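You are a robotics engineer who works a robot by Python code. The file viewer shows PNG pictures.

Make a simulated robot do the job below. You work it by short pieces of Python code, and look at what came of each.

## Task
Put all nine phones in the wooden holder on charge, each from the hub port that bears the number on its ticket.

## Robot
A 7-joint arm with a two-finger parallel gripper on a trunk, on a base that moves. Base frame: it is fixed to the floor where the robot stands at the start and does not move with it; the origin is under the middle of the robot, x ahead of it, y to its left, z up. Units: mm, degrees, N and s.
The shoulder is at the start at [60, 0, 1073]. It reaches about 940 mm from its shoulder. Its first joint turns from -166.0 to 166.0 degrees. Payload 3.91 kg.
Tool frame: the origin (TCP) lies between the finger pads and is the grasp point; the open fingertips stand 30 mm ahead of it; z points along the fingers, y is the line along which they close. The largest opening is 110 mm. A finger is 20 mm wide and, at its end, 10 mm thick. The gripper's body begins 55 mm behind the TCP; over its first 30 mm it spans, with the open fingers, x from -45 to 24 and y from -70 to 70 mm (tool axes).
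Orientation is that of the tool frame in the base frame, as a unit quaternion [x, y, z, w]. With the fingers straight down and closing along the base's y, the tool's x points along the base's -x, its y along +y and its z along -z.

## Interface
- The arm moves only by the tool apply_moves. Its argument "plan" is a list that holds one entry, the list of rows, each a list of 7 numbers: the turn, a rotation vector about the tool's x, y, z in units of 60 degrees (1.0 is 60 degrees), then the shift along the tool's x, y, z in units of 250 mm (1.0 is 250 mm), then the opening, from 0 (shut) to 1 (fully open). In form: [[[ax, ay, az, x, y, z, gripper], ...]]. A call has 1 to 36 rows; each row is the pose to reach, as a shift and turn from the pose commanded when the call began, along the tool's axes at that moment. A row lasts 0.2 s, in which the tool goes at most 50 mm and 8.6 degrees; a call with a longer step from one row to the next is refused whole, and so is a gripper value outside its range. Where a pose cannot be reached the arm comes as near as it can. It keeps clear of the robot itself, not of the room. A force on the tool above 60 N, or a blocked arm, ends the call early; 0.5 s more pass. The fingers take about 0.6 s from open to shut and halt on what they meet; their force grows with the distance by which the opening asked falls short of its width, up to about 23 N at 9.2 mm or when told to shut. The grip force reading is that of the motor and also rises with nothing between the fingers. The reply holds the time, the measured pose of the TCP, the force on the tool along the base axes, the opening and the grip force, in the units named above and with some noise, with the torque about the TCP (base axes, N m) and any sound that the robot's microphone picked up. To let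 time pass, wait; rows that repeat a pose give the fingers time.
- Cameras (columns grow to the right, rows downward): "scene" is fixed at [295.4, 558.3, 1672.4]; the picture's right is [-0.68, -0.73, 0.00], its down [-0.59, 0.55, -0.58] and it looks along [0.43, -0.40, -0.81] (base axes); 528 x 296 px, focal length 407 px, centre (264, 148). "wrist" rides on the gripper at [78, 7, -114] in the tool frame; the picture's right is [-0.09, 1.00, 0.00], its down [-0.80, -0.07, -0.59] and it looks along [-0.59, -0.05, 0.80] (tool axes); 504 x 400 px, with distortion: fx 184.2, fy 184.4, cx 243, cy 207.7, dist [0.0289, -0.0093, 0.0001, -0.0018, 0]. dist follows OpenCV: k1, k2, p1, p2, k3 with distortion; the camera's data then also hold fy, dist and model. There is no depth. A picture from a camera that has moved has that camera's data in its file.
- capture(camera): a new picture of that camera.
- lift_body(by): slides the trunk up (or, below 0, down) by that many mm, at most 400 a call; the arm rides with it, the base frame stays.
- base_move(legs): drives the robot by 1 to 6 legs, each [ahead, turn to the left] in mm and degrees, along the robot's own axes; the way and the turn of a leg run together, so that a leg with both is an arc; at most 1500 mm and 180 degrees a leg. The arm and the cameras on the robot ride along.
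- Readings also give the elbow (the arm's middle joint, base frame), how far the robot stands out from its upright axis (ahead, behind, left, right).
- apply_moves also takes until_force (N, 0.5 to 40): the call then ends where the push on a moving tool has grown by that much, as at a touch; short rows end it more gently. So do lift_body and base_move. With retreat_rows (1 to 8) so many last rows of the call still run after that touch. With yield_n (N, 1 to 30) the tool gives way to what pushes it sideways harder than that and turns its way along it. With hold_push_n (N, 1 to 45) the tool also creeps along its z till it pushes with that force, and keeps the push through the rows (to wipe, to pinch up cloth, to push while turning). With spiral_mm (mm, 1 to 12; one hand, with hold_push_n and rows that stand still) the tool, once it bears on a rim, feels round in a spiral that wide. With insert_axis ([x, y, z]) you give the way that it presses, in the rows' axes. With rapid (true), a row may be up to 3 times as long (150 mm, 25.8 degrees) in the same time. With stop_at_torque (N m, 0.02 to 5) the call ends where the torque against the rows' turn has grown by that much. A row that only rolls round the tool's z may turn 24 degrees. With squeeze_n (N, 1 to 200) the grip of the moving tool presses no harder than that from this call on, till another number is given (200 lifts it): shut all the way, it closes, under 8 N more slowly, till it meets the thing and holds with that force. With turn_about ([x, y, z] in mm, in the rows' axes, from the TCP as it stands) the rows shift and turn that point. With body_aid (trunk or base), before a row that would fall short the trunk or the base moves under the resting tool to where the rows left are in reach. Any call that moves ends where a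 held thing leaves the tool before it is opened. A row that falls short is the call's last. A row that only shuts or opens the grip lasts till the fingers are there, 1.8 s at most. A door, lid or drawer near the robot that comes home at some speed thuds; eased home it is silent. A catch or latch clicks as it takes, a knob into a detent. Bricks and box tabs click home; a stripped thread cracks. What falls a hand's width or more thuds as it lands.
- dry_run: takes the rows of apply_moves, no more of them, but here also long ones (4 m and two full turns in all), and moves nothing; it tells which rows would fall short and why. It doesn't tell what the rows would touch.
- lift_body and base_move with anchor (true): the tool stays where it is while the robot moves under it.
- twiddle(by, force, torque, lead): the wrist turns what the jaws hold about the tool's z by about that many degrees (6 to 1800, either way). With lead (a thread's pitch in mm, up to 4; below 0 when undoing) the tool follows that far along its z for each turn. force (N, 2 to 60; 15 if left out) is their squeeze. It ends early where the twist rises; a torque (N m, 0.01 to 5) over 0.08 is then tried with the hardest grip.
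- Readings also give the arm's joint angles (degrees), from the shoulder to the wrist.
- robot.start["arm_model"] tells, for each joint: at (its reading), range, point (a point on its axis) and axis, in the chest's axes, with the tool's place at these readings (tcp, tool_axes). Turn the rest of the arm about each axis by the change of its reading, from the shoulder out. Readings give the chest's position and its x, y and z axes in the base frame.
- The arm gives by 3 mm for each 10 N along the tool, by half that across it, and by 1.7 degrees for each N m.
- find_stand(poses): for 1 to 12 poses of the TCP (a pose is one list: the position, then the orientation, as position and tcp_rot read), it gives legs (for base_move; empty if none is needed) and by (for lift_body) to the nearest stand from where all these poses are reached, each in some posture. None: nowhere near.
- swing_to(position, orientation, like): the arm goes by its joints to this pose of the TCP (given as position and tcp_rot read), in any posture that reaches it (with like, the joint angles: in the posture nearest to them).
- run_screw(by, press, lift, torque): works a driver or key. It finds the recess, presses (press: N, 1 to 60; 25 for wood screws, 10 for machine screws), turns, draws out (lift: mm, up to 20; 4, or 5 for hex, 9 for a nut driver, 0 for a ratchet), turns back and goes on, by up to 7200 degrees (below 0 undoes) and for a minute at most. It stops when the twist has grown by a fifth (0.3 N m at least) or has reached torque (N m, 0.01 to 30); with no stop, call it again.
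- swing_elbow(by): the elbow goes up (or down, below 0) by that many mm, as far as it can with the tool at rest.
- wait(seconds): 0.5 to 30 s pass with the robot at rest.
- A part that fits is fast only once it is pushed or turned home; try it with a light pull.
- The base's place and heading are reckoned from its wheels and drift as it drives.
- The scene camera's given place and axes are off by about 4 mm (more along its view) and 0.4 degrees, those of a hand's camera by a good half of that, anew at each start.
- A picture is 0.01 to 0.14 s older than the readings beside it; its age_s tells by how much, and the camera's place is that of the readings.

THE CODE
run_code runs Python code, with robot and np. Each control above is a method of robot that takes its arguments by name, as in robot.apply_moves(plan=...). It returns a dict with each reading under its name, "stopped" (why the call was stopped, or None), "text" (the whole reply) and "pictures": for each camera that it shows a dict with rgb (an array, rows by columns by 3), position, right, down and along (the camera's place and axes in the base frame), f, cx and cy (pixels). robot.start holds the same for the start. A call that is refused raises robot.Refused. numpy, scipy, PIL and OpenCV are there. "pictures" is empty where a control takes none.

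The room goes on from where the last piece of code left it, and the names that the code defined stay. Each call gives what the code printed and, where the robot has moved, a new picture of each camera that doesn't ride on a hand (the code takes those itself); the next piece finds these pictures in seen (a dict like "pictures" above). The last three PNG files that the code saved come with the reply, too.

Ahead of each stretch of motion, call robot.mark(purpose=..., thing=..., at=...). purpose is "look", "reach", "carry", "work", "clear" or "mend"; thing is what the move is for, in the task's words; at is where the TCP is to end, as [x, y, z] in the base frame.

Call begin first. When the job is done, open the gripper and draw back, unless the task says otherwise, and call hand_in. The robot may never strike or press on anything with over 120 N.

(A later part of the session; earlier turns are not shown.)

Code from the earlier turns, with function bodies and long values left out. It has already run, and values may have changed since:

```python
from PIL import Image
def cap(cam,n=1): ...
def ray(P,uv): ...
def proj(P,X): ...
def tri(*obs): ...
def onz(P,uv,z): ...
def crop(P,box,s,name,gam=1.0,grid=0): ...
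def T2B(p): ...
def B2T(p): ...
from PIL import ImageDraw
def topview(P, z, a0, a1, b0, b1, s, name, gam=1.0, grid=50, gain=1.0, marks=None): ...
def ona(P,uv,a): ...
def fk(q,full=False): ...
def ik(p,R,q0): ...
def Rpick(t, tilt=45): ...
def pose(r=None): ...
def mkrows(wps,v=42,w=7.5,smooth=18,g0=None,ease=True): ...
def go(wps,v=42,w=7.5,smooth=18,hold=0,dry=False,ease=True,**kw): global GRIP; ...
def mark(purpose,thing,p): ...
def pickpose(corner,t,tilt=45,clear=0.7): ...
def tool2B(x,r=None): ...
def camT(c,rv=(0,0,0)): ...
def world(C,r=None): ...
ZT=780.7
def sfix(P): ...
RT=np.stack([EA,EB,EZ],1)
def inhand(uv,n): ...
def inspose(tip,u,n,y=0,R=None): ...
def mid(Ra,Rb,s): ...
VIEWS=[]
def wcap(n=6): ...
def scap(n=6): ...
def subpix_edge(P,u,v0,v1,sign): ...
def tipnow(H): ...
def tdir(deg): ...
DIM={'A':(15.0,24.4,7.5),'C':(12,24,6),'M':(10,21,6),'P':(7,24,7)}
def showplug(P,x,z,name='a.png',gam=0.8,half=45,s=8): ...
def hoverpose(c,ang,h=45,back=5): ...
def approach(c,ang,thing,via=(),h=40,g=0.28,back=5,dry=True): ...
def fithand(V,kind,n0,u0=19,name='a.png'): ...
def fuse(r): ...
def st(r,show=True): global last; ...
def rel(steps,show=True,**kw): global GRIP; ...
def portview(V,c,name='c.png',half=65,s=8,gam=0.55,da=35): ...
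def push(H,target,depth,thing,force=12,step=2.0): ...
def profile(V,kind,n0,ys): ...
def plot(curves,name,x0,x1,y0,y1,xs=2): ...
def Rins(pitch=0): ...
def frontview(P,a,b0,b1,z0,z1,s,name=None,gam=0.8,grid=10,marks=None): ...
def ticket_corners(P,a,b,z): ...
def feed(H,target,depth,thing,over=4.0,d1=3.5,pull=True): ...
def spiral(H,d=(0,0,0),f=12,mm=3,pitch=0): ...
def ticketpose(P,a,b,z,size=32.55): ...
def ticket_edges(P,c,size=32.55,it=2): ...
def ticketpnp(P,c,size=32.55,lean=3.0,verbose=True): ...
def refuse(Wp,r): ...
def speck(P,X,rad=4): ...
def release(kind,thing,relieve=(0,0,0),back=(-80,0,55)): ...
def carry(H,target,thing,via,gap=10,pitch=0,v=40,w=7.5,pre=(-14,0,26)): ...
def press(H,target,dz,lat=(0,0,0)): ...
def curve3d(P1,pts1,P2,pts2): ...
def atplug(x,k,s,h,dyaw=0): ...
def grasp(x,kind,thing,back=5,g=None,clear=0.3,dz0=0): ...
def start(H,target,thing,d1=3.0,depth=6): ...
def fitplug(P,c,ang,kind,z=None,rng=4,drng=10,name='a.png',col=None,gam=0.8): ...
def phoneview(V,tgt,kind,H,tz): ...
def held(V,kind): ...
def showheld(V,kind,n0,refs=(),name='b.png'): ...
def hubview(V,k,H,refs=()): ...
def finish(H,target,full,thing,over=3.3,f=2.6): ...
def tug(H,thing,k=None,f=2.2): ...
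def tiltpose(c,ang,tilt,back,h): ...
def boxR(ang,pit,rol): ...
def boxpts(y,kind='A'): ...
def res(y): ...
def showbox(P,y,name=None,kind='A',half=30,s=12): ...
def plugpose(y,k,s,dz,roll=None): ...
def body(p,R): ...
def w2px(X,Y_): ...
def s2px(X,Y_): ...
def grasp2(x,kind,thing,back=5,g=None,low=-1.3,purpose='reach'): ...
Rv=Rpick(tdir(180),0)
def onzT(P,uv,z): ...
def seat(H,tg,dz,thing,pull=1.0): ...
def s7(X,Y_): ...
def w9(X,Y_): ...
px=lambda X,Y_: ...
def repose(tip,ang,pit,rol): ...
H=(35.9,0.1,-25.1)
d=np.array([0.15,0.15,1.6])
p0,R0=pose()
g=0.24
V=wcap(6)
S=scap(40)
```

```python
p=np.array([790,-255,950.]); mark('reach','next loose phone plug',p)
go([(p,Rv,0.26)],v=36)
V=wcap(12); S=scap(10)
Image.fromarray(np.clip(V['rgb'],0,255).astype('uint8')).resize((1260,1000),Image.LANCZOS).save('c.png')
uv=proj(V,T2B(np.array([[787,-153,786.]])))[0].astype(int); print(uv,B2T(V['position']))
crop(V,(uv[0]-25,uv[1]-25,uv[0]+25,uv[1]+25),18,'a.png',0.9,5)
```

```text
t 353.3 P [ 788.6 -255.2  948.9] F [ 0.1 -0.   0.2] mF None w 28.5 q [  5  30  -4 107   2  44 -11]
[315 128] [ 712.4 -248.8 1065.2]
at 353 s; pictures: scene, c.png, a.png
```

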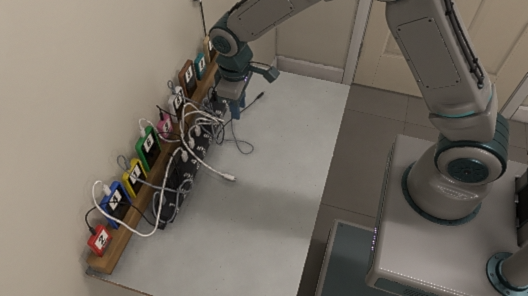

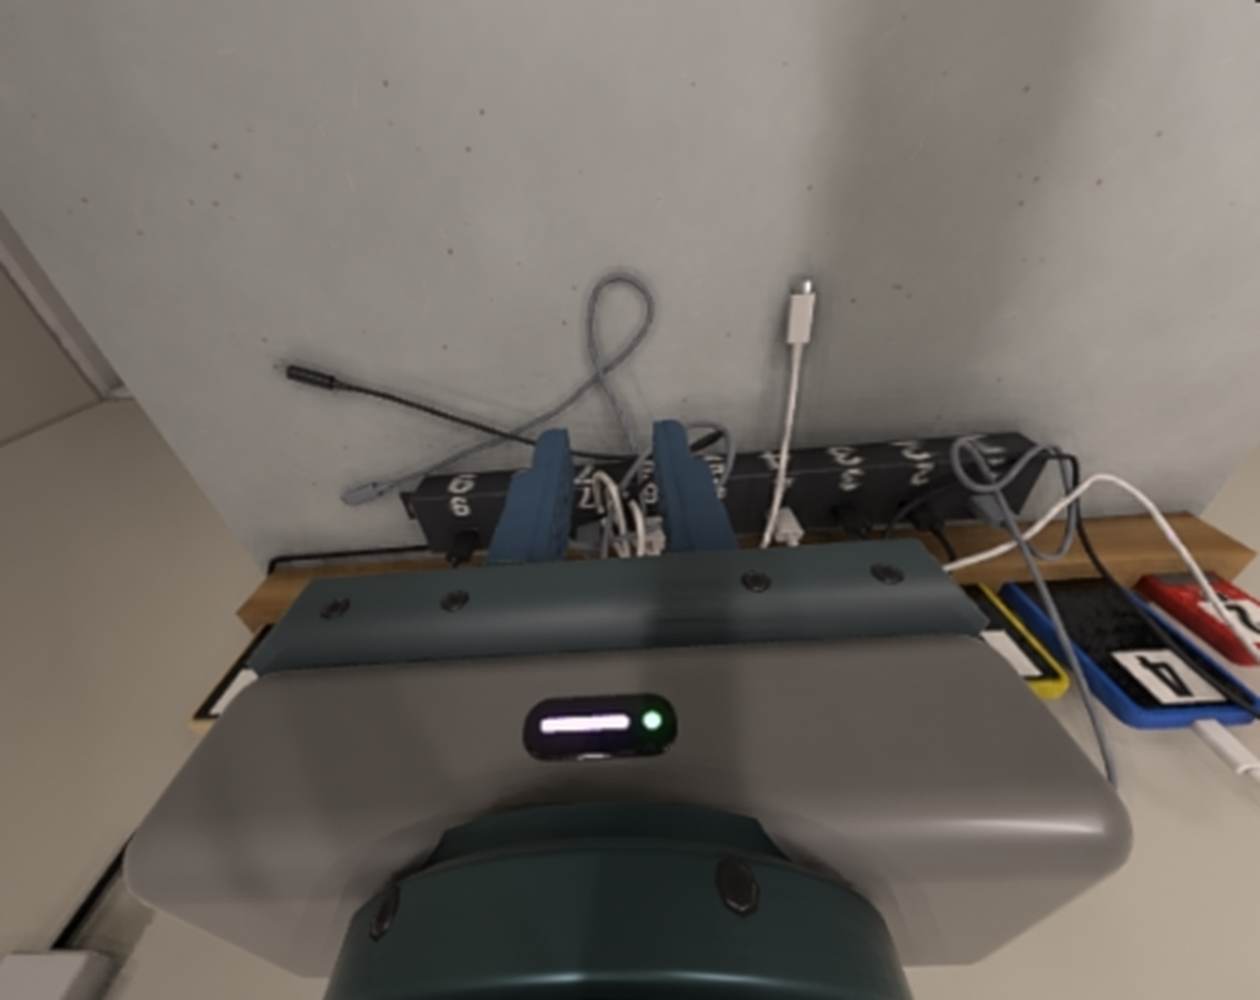

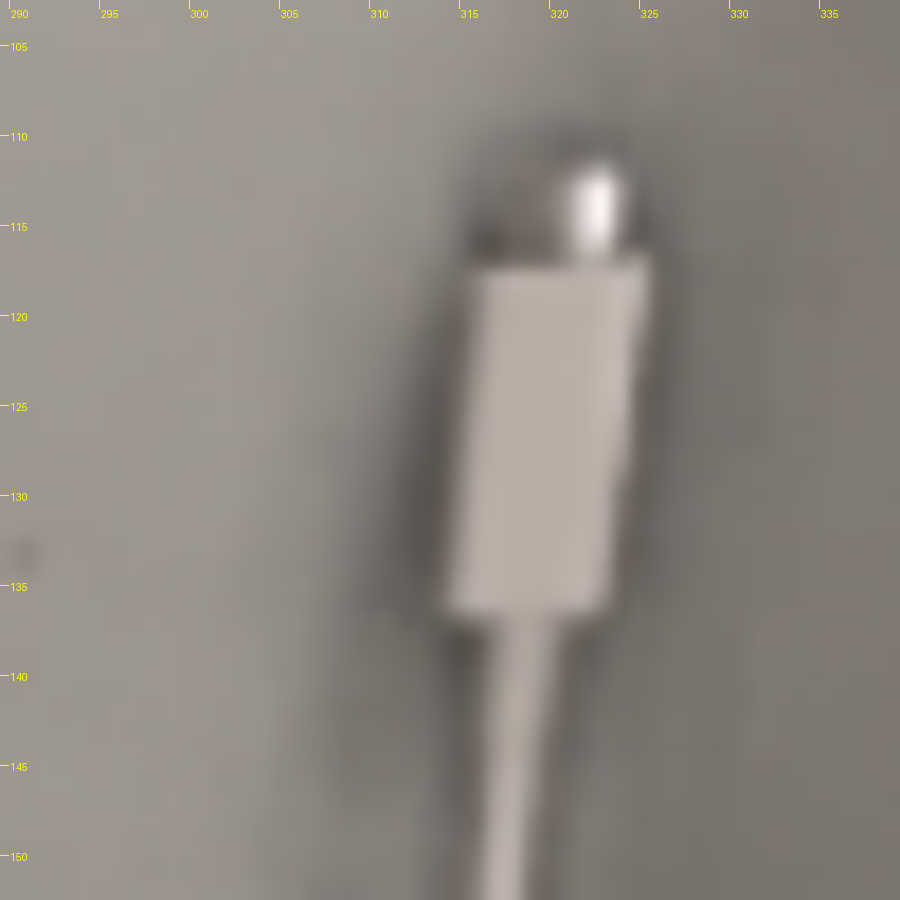

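```python
Vw=V
Xf=tri((S,(232.9,177.5)),(V,(320.7,117.2))); Xr=tri((S,(223.7,175.0)),(V,(318.7,136.5)))
print(B2T(Xf[0]),Xf[1],B2T(Xr[0]),Xr[1])
I=Image.new('RGB',(1440,960))
c=(B2T(Xf[0])+B2T(Xr[0]))/2; d=B2T(Xf[0])-B2T(Xr[0]); ang=np.degrees(np.arctan2(d[1],d[0])); pit=np.degrees(np.arctan2(-d[2],np.hypot(d[0],d[1]))); print(c,ang,pit,np.linalg.norm(d))
for j,rol in enumerate([-30,0,30]):
    y=[*c,ang,pit,rol]
    I.paste(showbox(V,y,None,'C',half=20,s=12),(j*480,0)); I.paste(showbox(S,y,None,'C',half=10,s=24),(j*480,480))
I.save('a.png')
```

```text
[ 772.7 -150.3  790.3] [array([0.5, 0.1]), array([-0.,  1.])] [ 797.3 -149.5  791.8] [array([0.4, 0.2]), array([-0.1,  0.8])]
[ 785.  -149.9  791. ] -178.36641009520432 3.3494664383708095 24.680483495766396
at 353 s; pictures: a.png
```

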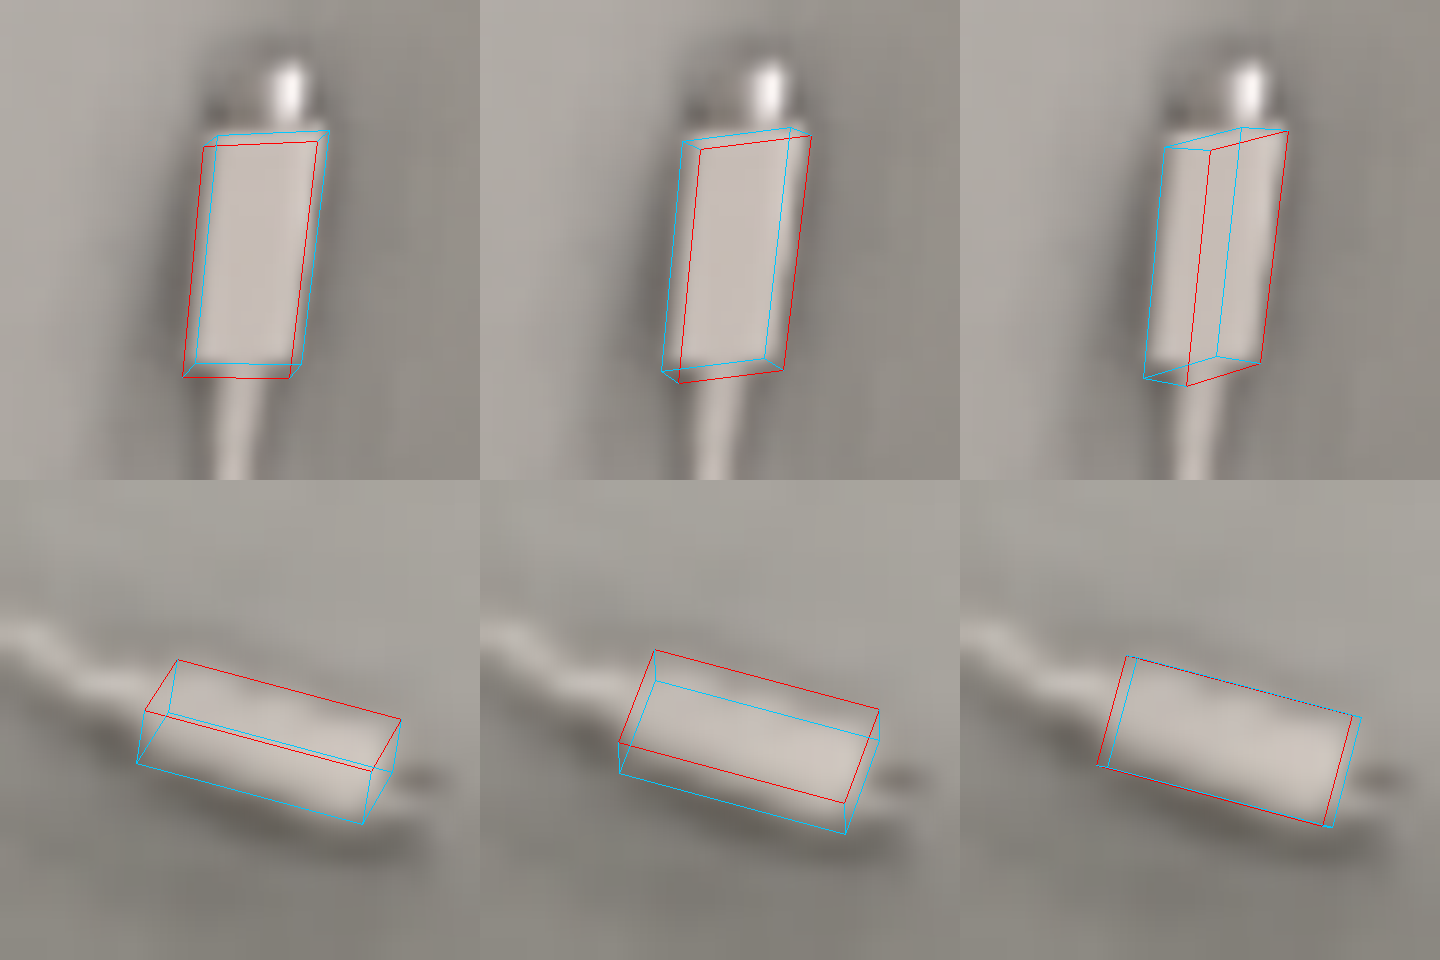

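```python
Vp=VIEWS[-2]
crop(Vp,(270,0,380,190),5,'b.png',0.8,10)
crop(S,(170,95,245,190),10,'a.png',0.8,5)
p,R=hoverpose((785,-150),-178.4,0,4.5); print(p,R)
```

```text
[ 803.6 -149.5  809. ] [[-0.7 -0.  -0.7]
 [-0.   1.  -0. ]
 [ 0.7  0.  -0.7]]
at 353 s; pictures: b.png, a.png
```

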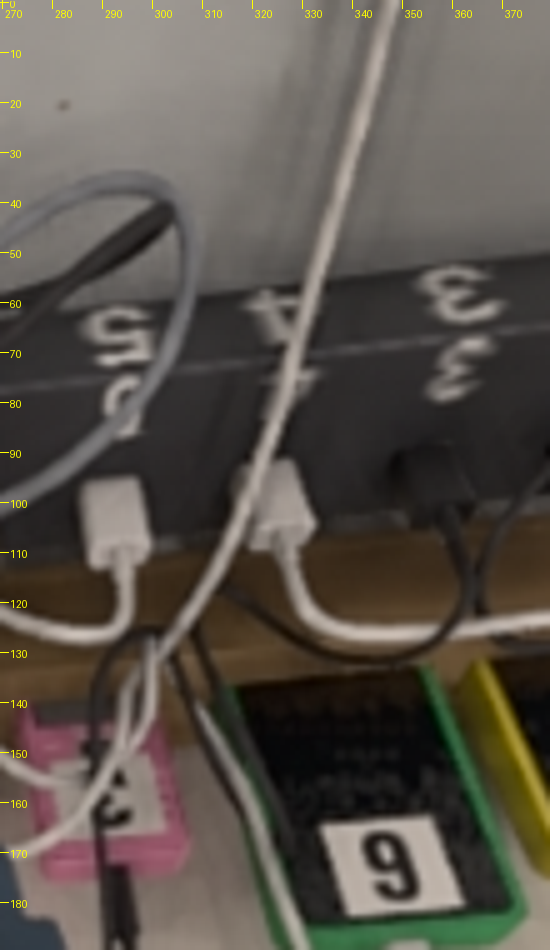

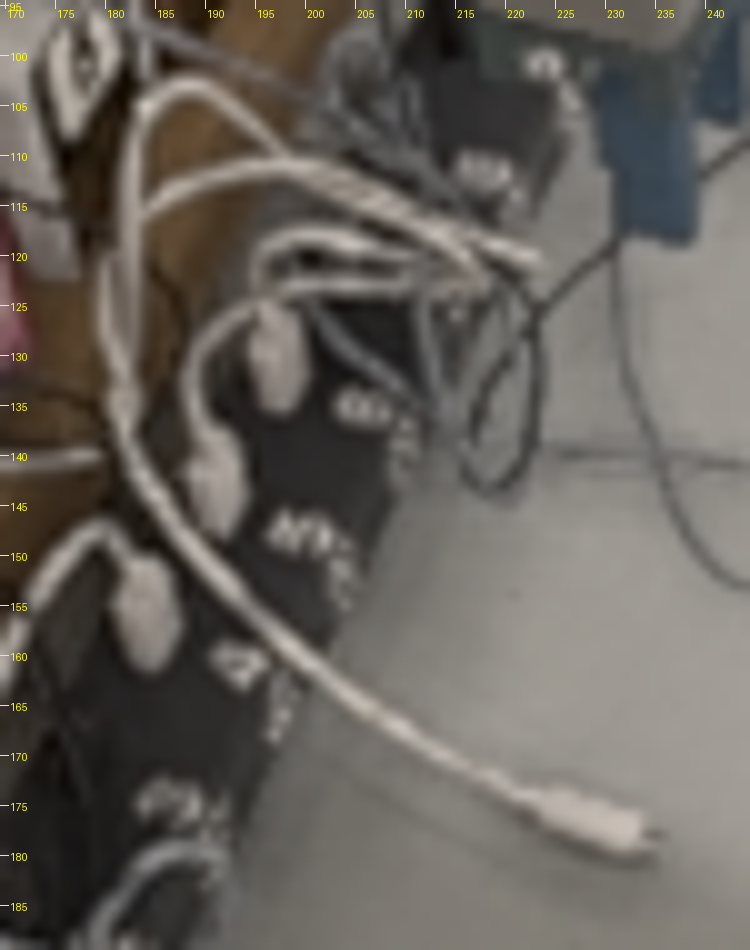

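```python
curve3d(S,[(214,170.3),(206,165),(198,158.7),(190,151),(184.5,143.5),(182,137),(180.3,127),(182.5,115),(183.5,106)],Vp,[(348,0),(339,30),(330,60),(321,95),(312,117),(302,131),(296,148),(286,162),(272,170),(262,169)])
p,R=hoverpose((785,-150),-178.4,0,4.5); print(body(p,R).round())
p0,R0=pose()
def Ryaw(ang,tilt): return Rpick(tdir(ang),tilt)
```

```text
(214, 170.3) [ 824.5 -151.3  799.6] 0.1
(206, 165) [ 846.6 -155.1  808.7] 0.4
(198, 158.7) [ 868.5 -159.7  821.3] 0.4
(190, 151) [ 890.3 -165.6  838.1] 0.1
(184.5, 143.5) [ 906.7 -174.3  852.1] 0.0
(182, 137) [ 916.6 -185.2  861.7] 0.1
(180.3, 127) [ 921.8 -196.8  885.5] 0.3
(182.5, 115) [ 919.3 -214.9  912. ] 0.0
(183.5, 106) [ 926.7 -239.7  915.7] 0.0
[[ 876. -217.  816.]
 [ 872.  -78.  816.]
 [ 824.  -79.  865.]
 [ 828. -219.  865.]
 [ 897. -217.  837.]
 [ 894.  -77.  837.]
 [ 845.  -78.  886.]
 [ 849. -218.  886.]]
at 353 s; pictures: none, as the robot has not moved
```

```python
t=tdir(-178.4); p,R=pickpose(np.array([785,-150,0])-t*4.5,t,tilt=37,clear=0)
wp=[(p+[0,-12,75],mid(Rv,R,0.8),0.26),(p+[0,0,32],R,0.26)]
r=go(wp,dry=True)
mark('reach','small plug of the lead from port 5',p+[0,0,32]); go(wp,v=36)
V=wcap(12)
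uv=proj(V,T2B(np.array([[785,-150,787.]])))[0].astype(int); print(uv,B2T(V['position']))
crop(V,(uv[0]-35,uv[1]-30,uv[0]+35,uv[1]+40),14,'a.png',1.0,5)
```

```text
7 every row is in reach
t 355.2 P [ 800.2 -149.5  841.8] F [ 0.1 -0.2  0.2] mF None w 28.5 q [-5 60 -1 76  2 81  0]
[245 186] [ 808.4 -144.   980.7]
at 355 s; pictures: scene, a.png
```

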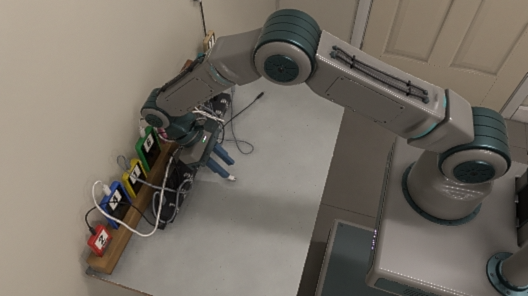

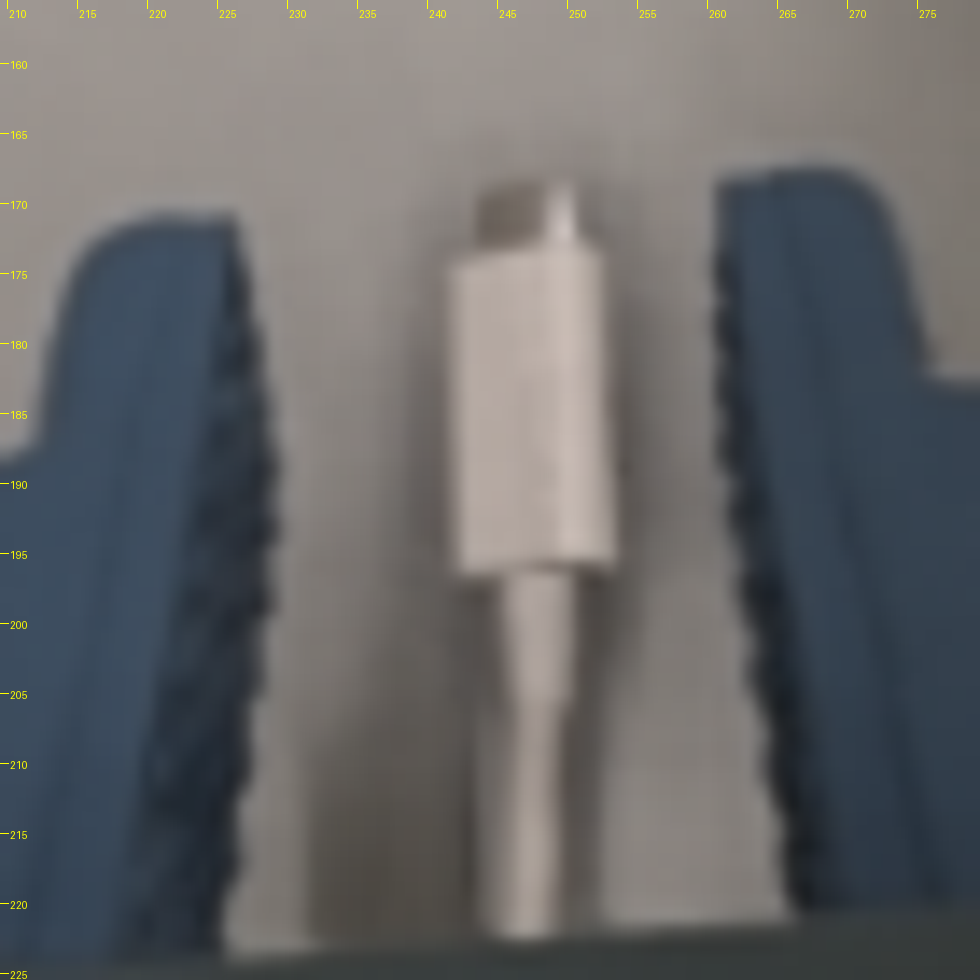

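```python
Vc=V
sel=[]
for i,W in enumerate(VIEWS):
    c=B2T(W['position']); al=RT.T@np.array(W['along'])
    if al[2]<-0.95: sel.append(i)
print(sel)
I=Image.new('RGB',(1600,1200)); D=ImageDraw.Draw(I)
for j,i in enumerate(sel[:80]):
    I.paste(crop(VIEWS[i],(220,155,273,205),3,None,0.9),((j%10)*160,(j//10)*150)); D.text(((j%10)*160+2,(j//10)*150+2),str(i),fill='yellow')
I.save('a.png')
```

```text
[6, 7, 8, 15, 16, 27, 28, 33, 34, 35, 41, 42, 48, 49, 55, 56, 61, 62, 67, 68, 69, 70, 76, 84, 85, 86, 89, 90, 91, 98, 99, 105, 106, 115, 117, 118, 119, 120, 121, 122, 136, 137, 138, 147]
at 355 s; pictures: a.png
```

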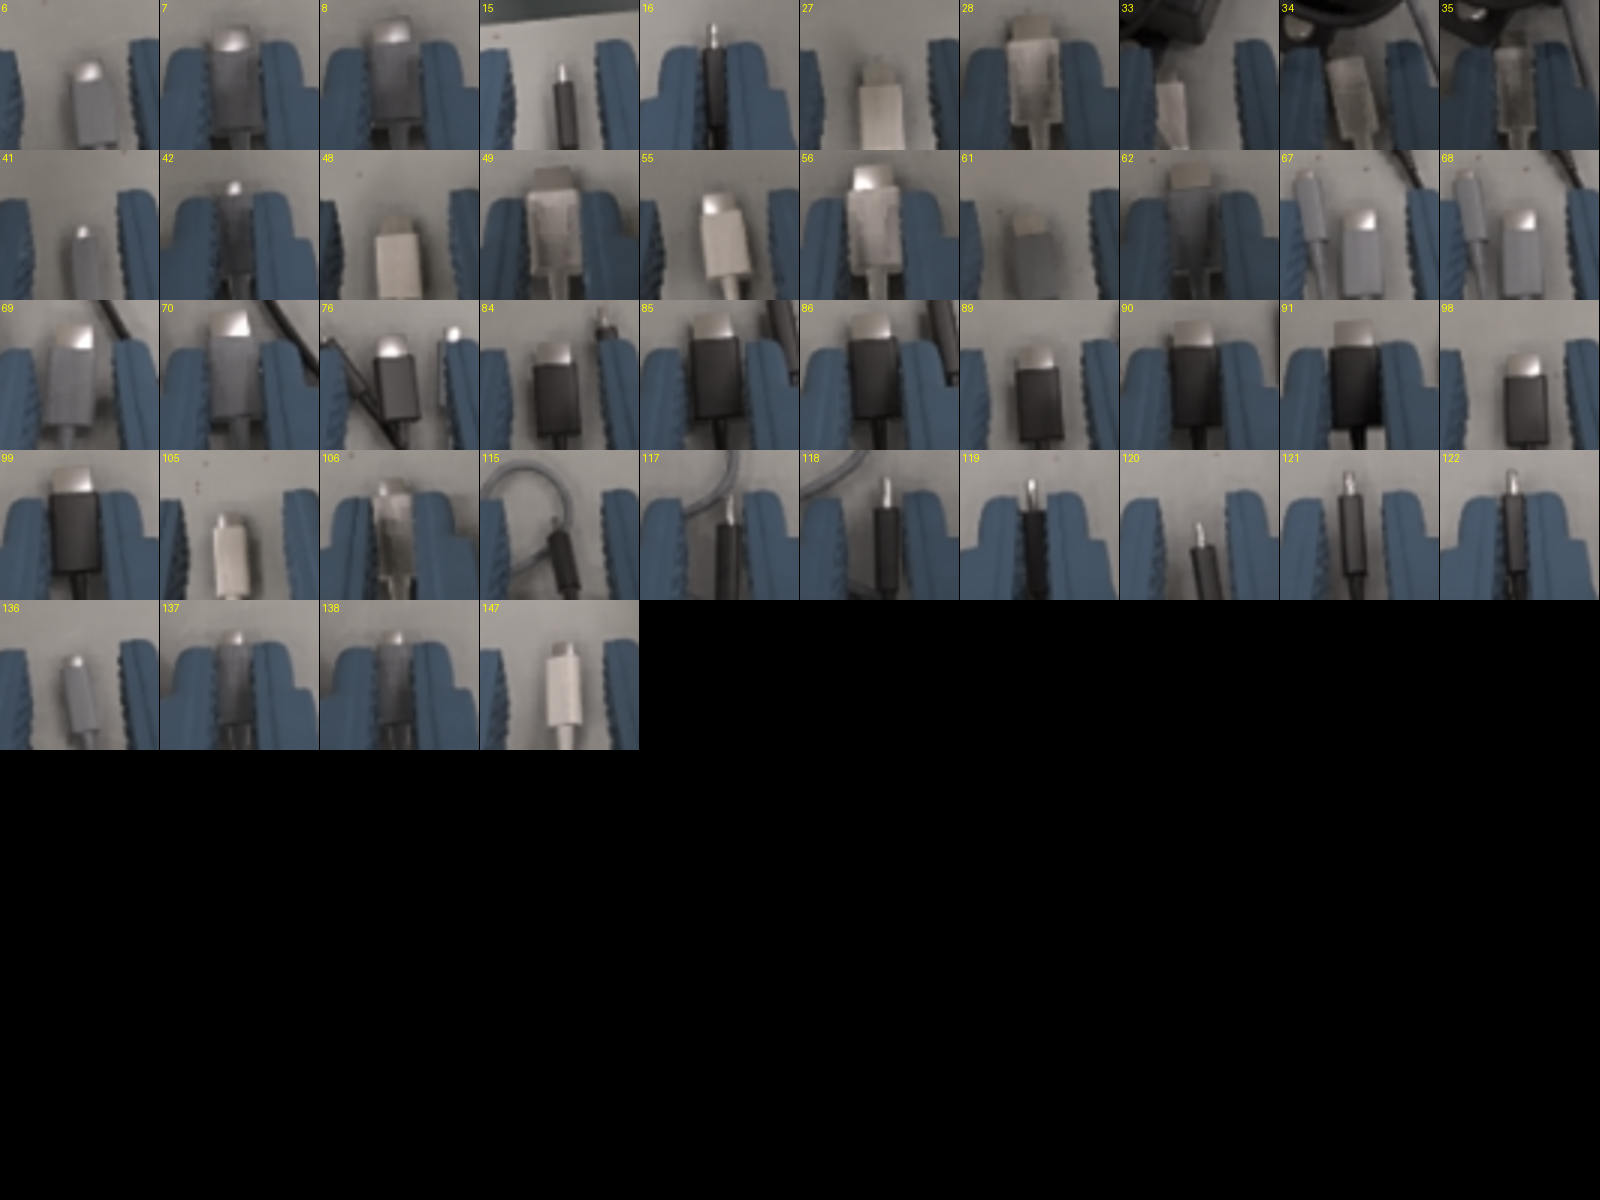

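```python
I=Image.new('RGB',(1600,1280))
def nrm(W,box,s):
    a=W['rgb'][box[1]:box[3],box[0]:box[2]].mean(2); a=(a-a.min())/(a.max()-a.min()); a=a**2.2
    return Image.fromarray((a*255).astype('uint8')).resize(((box[2]-box[0])*s,(box[3]-box[1])*s),Image.BICUBIC).convert('RGB')
for j,(i,box) in enumerate([(33,(225,170,250,210)),(105,(232,168,257,208)),(106,(231,160,256,200)),(147,(235,163,260,203))]):
    I.paste(crop(VIEWS[i],box,16,None,1.2,5),(j*400,0)); I.paste(nrm(VIEWS[i],box,16),(j*400,640)); print(i,B2T(VIEWS[i]['position']))
I.save('a.png')
for i,r,c0,c1 in [(105,slice(186,198),236,253),(147,slice(177,182),238,257),(147,slice(189,194),238,257)]:
    print(i,VIEWS[i]['rgb'][r,c0:c1].mean((0,2)).round())
```

```text
33 [836.4  72.8 978.7]
105 [ 779.3 -172.8  976.8]
106 [ 776.4 -172.6  944.5]
147 [ 808.4 -144.   980.7]
105 [104. 108. 150. 170. 164. 161. 161. 157. 152. 149. 146. 136. 109.  71.
  47.  48.  57.]
147 [129. 121. 117. 118. 145. 169. 170. 171. 172. 176. 177. 184. 189. 179.
 158. 118. 102. 104. 111.]
147 [108.  98.  94.  97. 129. 167. 171. 170. 169. 167. 167. 173. 187. 182.
 166. 137.  91.  90.  99.]
at 355 s; pictures: a.png
```

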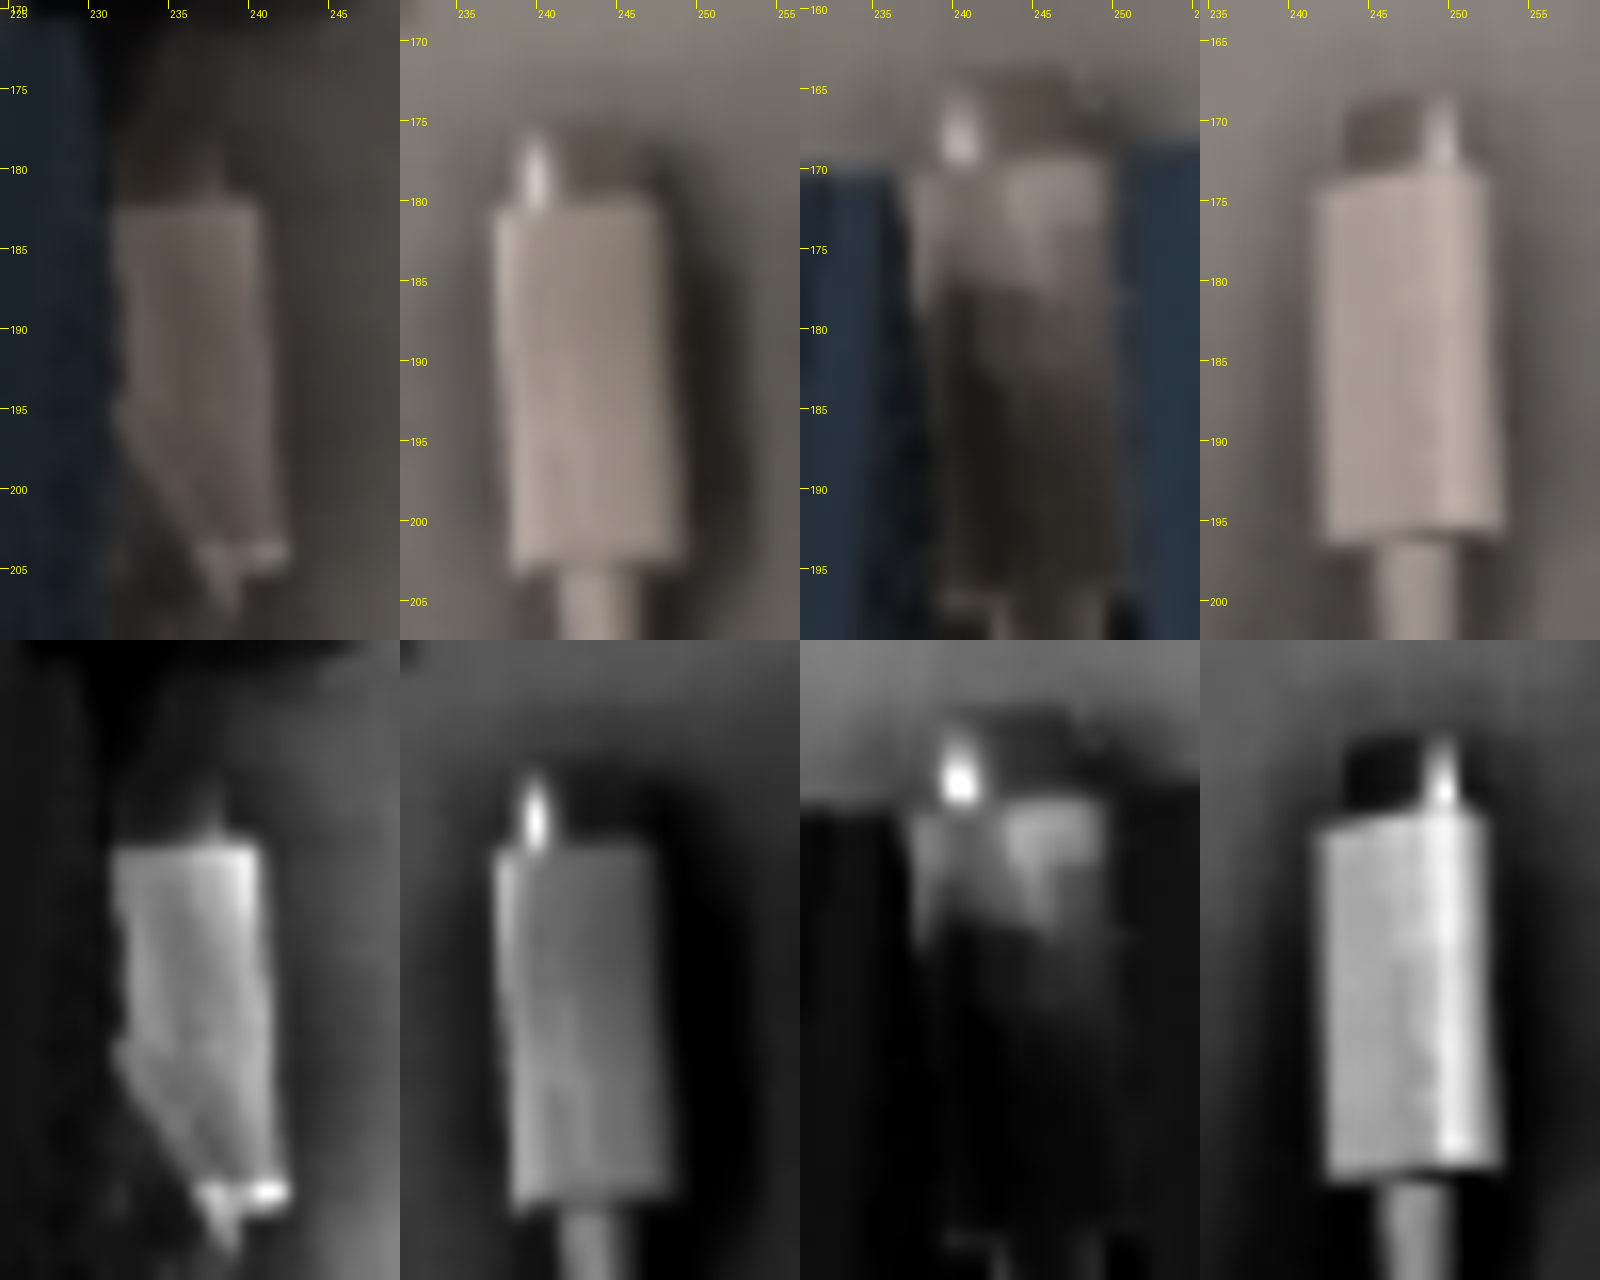

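```python
pts={'tip':((247.0,168.7),(320.9,111.8)),'front':((247.1,173.4),(320.7,117.2)),'rear':((247.8,196.1),(318.7,136.5)),'lead':((247.2,220),(316.6,156))}
for k,(a,b) in pts.items():
    X,e=tri((Vc,a),(Vw,b)); print(k,B2T(X),e)
curve3d(Vc,[(247.8,200),(247.8,206),(247.5,213),(247.2,220)],Vw,[(318.7,136.5),(317.9,144),(317.3,152),(316.5,160),(315.7,168)])
crop(Vw,(300,105,335,175),14,'a.png',1.2,5)
```

```text
tip [ 765.8 -148.3  783.2] [array([-0.4,  0.4]), array([ 0.4, -0.3])]
front [ 771.7 -148.5  786.7] [array([-0.5,  0.6]), array([ 0.5, -0.5])]
rear [ 795.9 -148.6  790.7] [array([-0.6,  0.6]), array([ 0.5, -0.5])]
lead [ 820.4 -150.4  799.8] [array([-0.9,  1.1]), array([ 0.8, -0.8])]
(247.8, 200) [ 799.2 -148.2  788.1] 0.0
(247.8, 206) [ 805.5 -148.5  789.9] 0.0
(247.5, 213) [ 812.6 -149.   792.6] 0.0
(247.2, 220) [ 819.6 -149.6  795.8] 0.0
at 355 s; pictures: a.png
```

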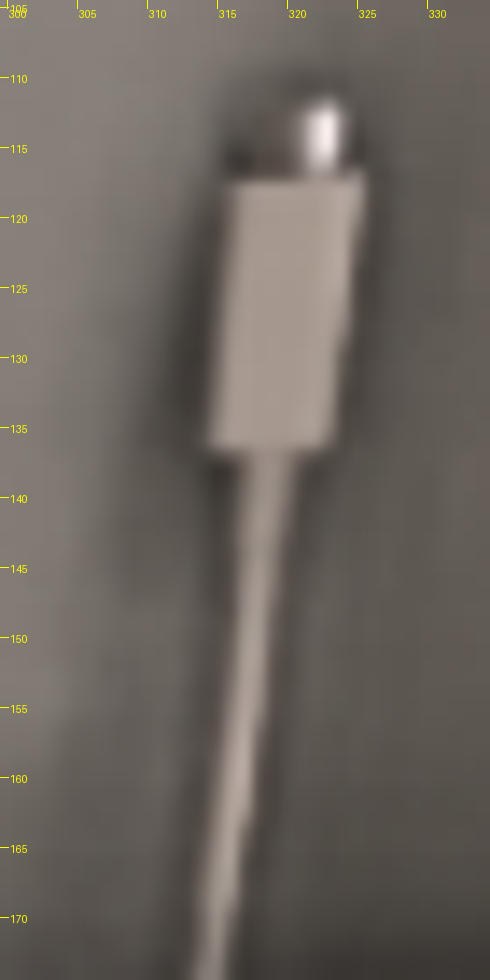

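```python
print('black loop'); curve3d(S,[(222.5,126),(223.2,135),(221.5,142),(218.5,144),(216.3,140),(218,133)],Vp,[(255,84),(270,65),(290,50),(304,41),(296,49),(280,58),(260,62),(240,62)])
print('grey loop'); curve3d(S,[(211.7,127),(212.5,134),(214.5,141)],Vp,[(250,106),(272,98),(293,84),(305,65),(308,48),(302,38),(292,36),(275,42),(260,58),(251,78)])
y6=np.array([783.8,-148.5,788.0,180,10,-30])
def rollpose(y,k,s,dn,roll,pit=None):
    Rb=boxR(y[3],y[4] if pit is None else pit,roll); R=Rb@Rpick([1,0,0],45)
    corner=np.array(y[:3])+Rb@np.array([k,s,dn]); return corner-30*R[:,2]+10*R[:,0],R
for rh in (-16,-20,-24):
    p,R=rollpose(y6,-5,0,-2.3,rh)
    low=[ (p+R@[-10,sg*(7.5+10),30]).round(1) for sg in (-1,1)]
    print(rh,p,'tips',low); print(np.array([p+R@[x_,y_,z_] for z_ in(-55,-85,-105) for x_,y_ in[(-25,-58),(24,-58),(-45,-25)]]).round().tolist())
```

```text
black loop
(222.5, 126) [ 827.  -237.9  875.2] 0.0
(223.2, 135) [ 816.3 -213.5  872.6] 0.0
(221.5, 142) [ 819.3 -203.8  855.3] 1.4
(218.5, 144) [ 827.7 -203.3  843.6] 0.0
(216.3, 140) [ 840.9 -219.9  834.2] 0.0
(218, 133) [ 850.3 -253.2  818.7] 0.0
grey loop
(211.7, 127) [ 850.8 -225.3  877.5] 0.1
(212.5, 134) [ 843.2 -209.5  871.3] 0.1
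(214.5, 141) [ 856.9 -239.   799. ] 0.0
-16 [ 798.3 -155.7  815.9] tips [array([ 789.9, -164.7,  781.9]), array([ 788.3, -131. ,  791.4])]
[[853.0, -217.0, 830.0], [813.0, -227.0, 857.0], [868.0, -182.0, 828.0], [871.0, -223.0, 854.0], [831.0, -233.0, 881.0], [885.0, -187.0, 852.0], [882.0, -227.0, 870.0], [842.0, -237.0, 896.0], [897.0, -191.0, 868.0]]
-20 [ 798.4 -157.4  815.4] tips [array([ 790.1, -164.2,  780.8]), array([ 788.1, -131.3,  792.6])]
[[854.0, -219.0, 825.0], [814.0, -231.0, 851.0], [868.0, -183.0, 826.0], [872.0, -226.0, 849.0], [832.0, -238.0, 875.0], [886.0, -191.0, 849.0], [883.0, -231.0, 864.0], [843.0, -243.0, 890.0], [897.0, -195.0, 865.0]]
-24 [ 798.5 -159.1  814.7] tips [array([ 790.3, -163.6,  779.8]), array([ 787.9, -131.6,  793.8])]
[[855.0, -221.0, 820.0], [815.0, -235.0, 846.0], [869.0, -185.0, 823.0], [872.0, -229.0, 843.0], [833.0, -243.0, 868.0], [886.0, -193.0, 846.0], [884.0, -235.0, 858.0], [845.0, -249.0, 883.0], [898.0, -199.0, 861.0]]
at 355 s; pictures: none, as the robot has not moved
```

```python
p,R=rollpose(y6,-5,0,7,-20); g=21/110
wp=[(p,R,g)]; r=go(wp,dry=True,v=14,w=5)
mark('reach','small plug of the lead from port 5',rollpose(y6,-5,0,-2.3,-20)[0]); go(wp,v=14,w=5)
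V=wcap(12); Vd=V
crop(V,(215,150,275,220),14,'a.png',1.2,5)
S=scap(6); crop(S,(170,95,265,195),8,'b.png',0.8,10)
```

```text
6 every row is in reach
t 356.9 P [ 797.8 -161.2  824.6] F [ 0.4 -0.3 -0.1] mF None w 20.7 q [  6  62   6  77   8  79 -16]
at 358 s; pictures: scene, a.png, b.png
```

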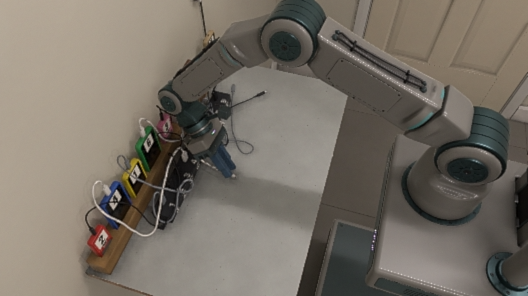

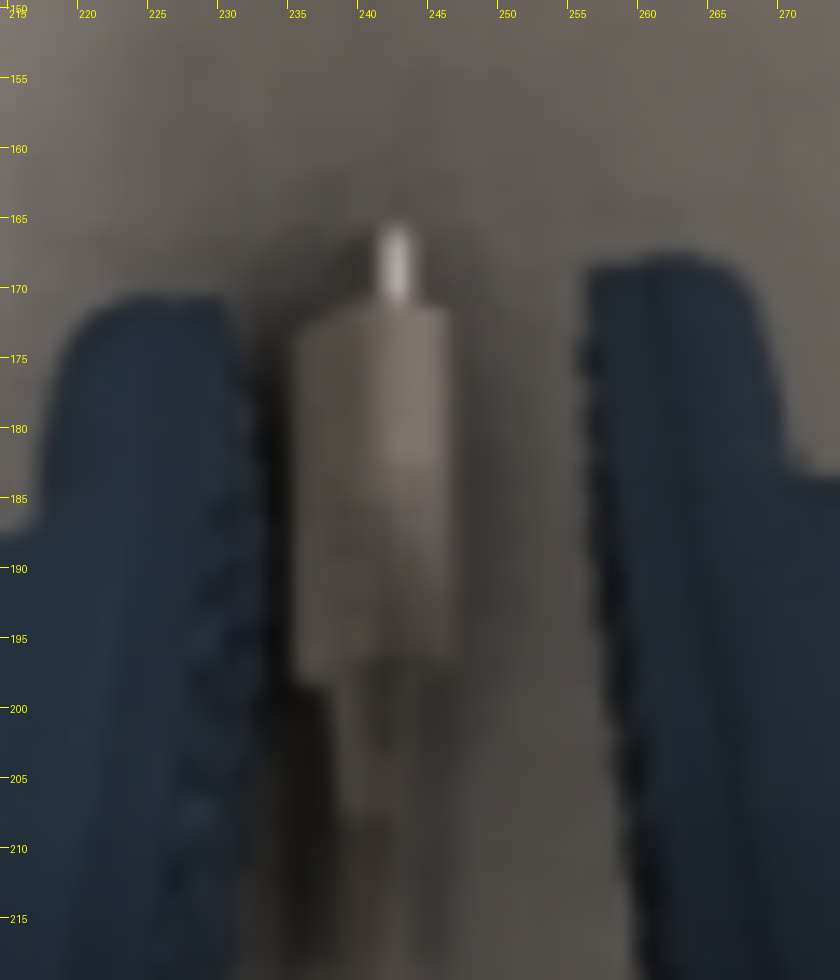

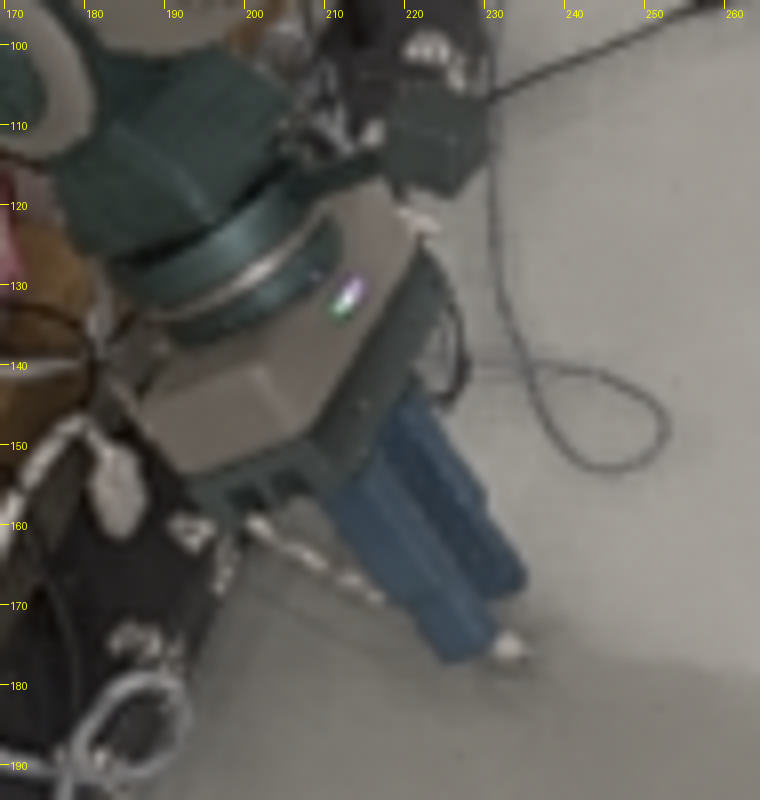

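```python
I=Image.new('RGB',(1400,1000))
I.paste(crop(Vw,(100,135,170,165),10,None,0.8,5),(0,0))
I.paste(crop(Vw,(125,180,195,210),10,None,0.8,5),(700,0))
I.paste(crop(Vp,(95,65,165,100),10,None,0.8,5),(700,320))
I.paste(crop(S,(240,82,275,110),20,None,0.8,5),(0,320))
I.save('a.png')
topview(Vw,ZT+4,740,950,-520,-220,4,'b.png',grid=20,gam=0.8)
```

```text
at 358 s; pictures: a.png, b.png
```

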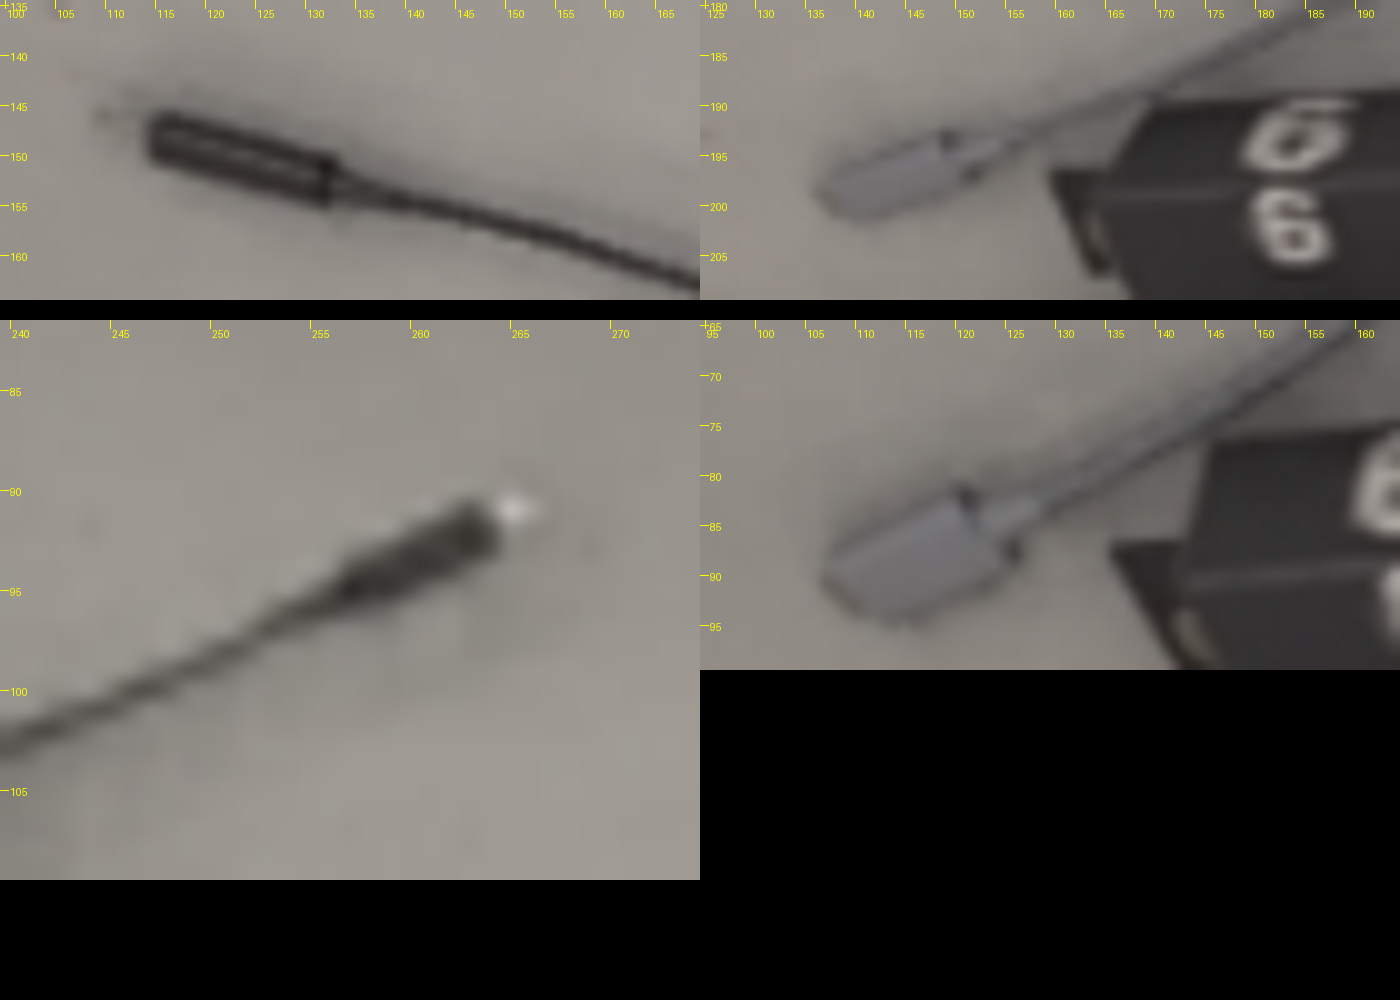

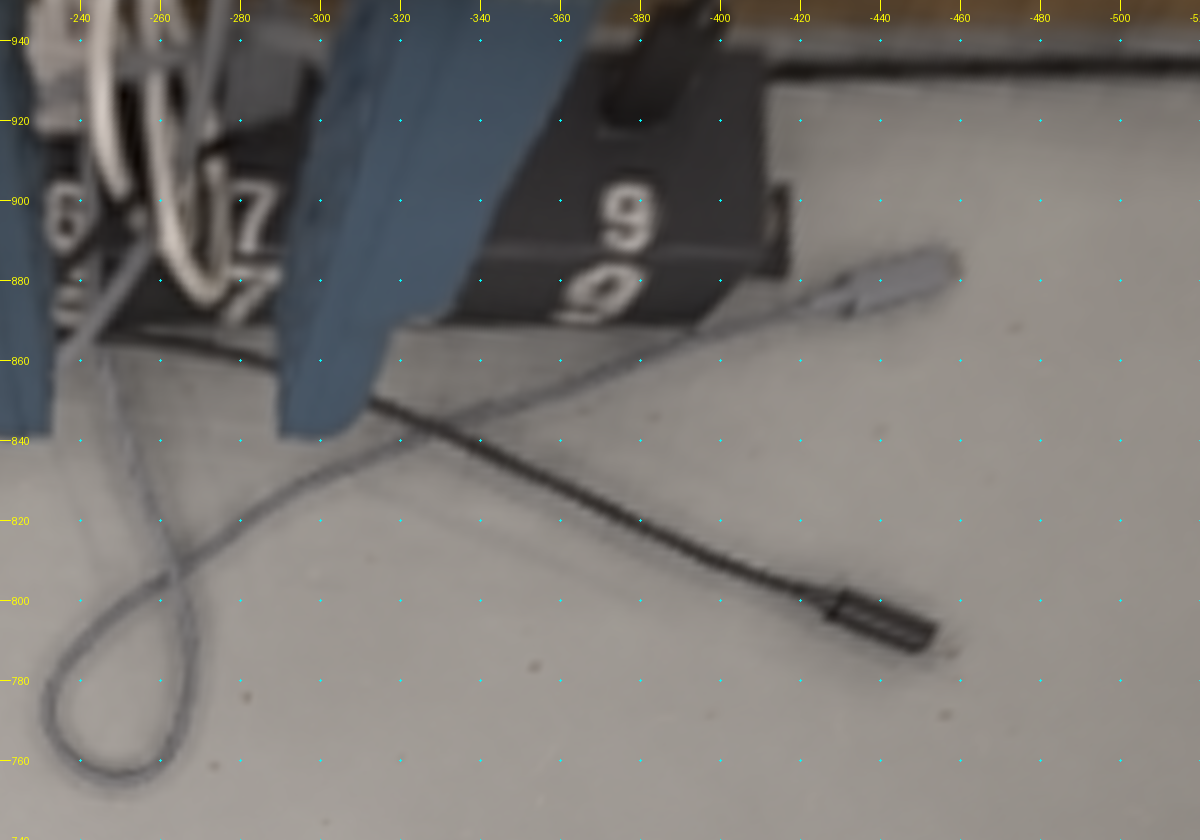

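```python
p0,R0=pose(); c=(794.5,-440.3); ang=-111
pH,RH=hoverpose(c,ang,40,5); g=0.2
via=[(p0+[-8,8,40],R0,g),((770,-215,915),mid(R0,RH,0.25),g),((775,-360,910),mid(R0,RH,0.8),g)]
V=approach(c,ang,'pin plug of the lead from port 9',via=via,h=40,g=g)
x=fitplug(V,c,ang,'P',z=ZT+3.75,rng=5)
S=scap(10); crop(S,(170,75,275,195),8,'b.png',0.8,10)
```

```text
13 every row is in reach
t 361.2 P [ 800.2 -422.8  849.7] F [-0.2  0.3 -0.2] mF None w 22.1 q [  5  55  -8  92 -49  55 -43]
fit a,b,ang,w,l [ 795.7 -445.4 -126.6    7.8   24.3] score 3.19
at 361 s; pictures: scene, a.png, b.png
```

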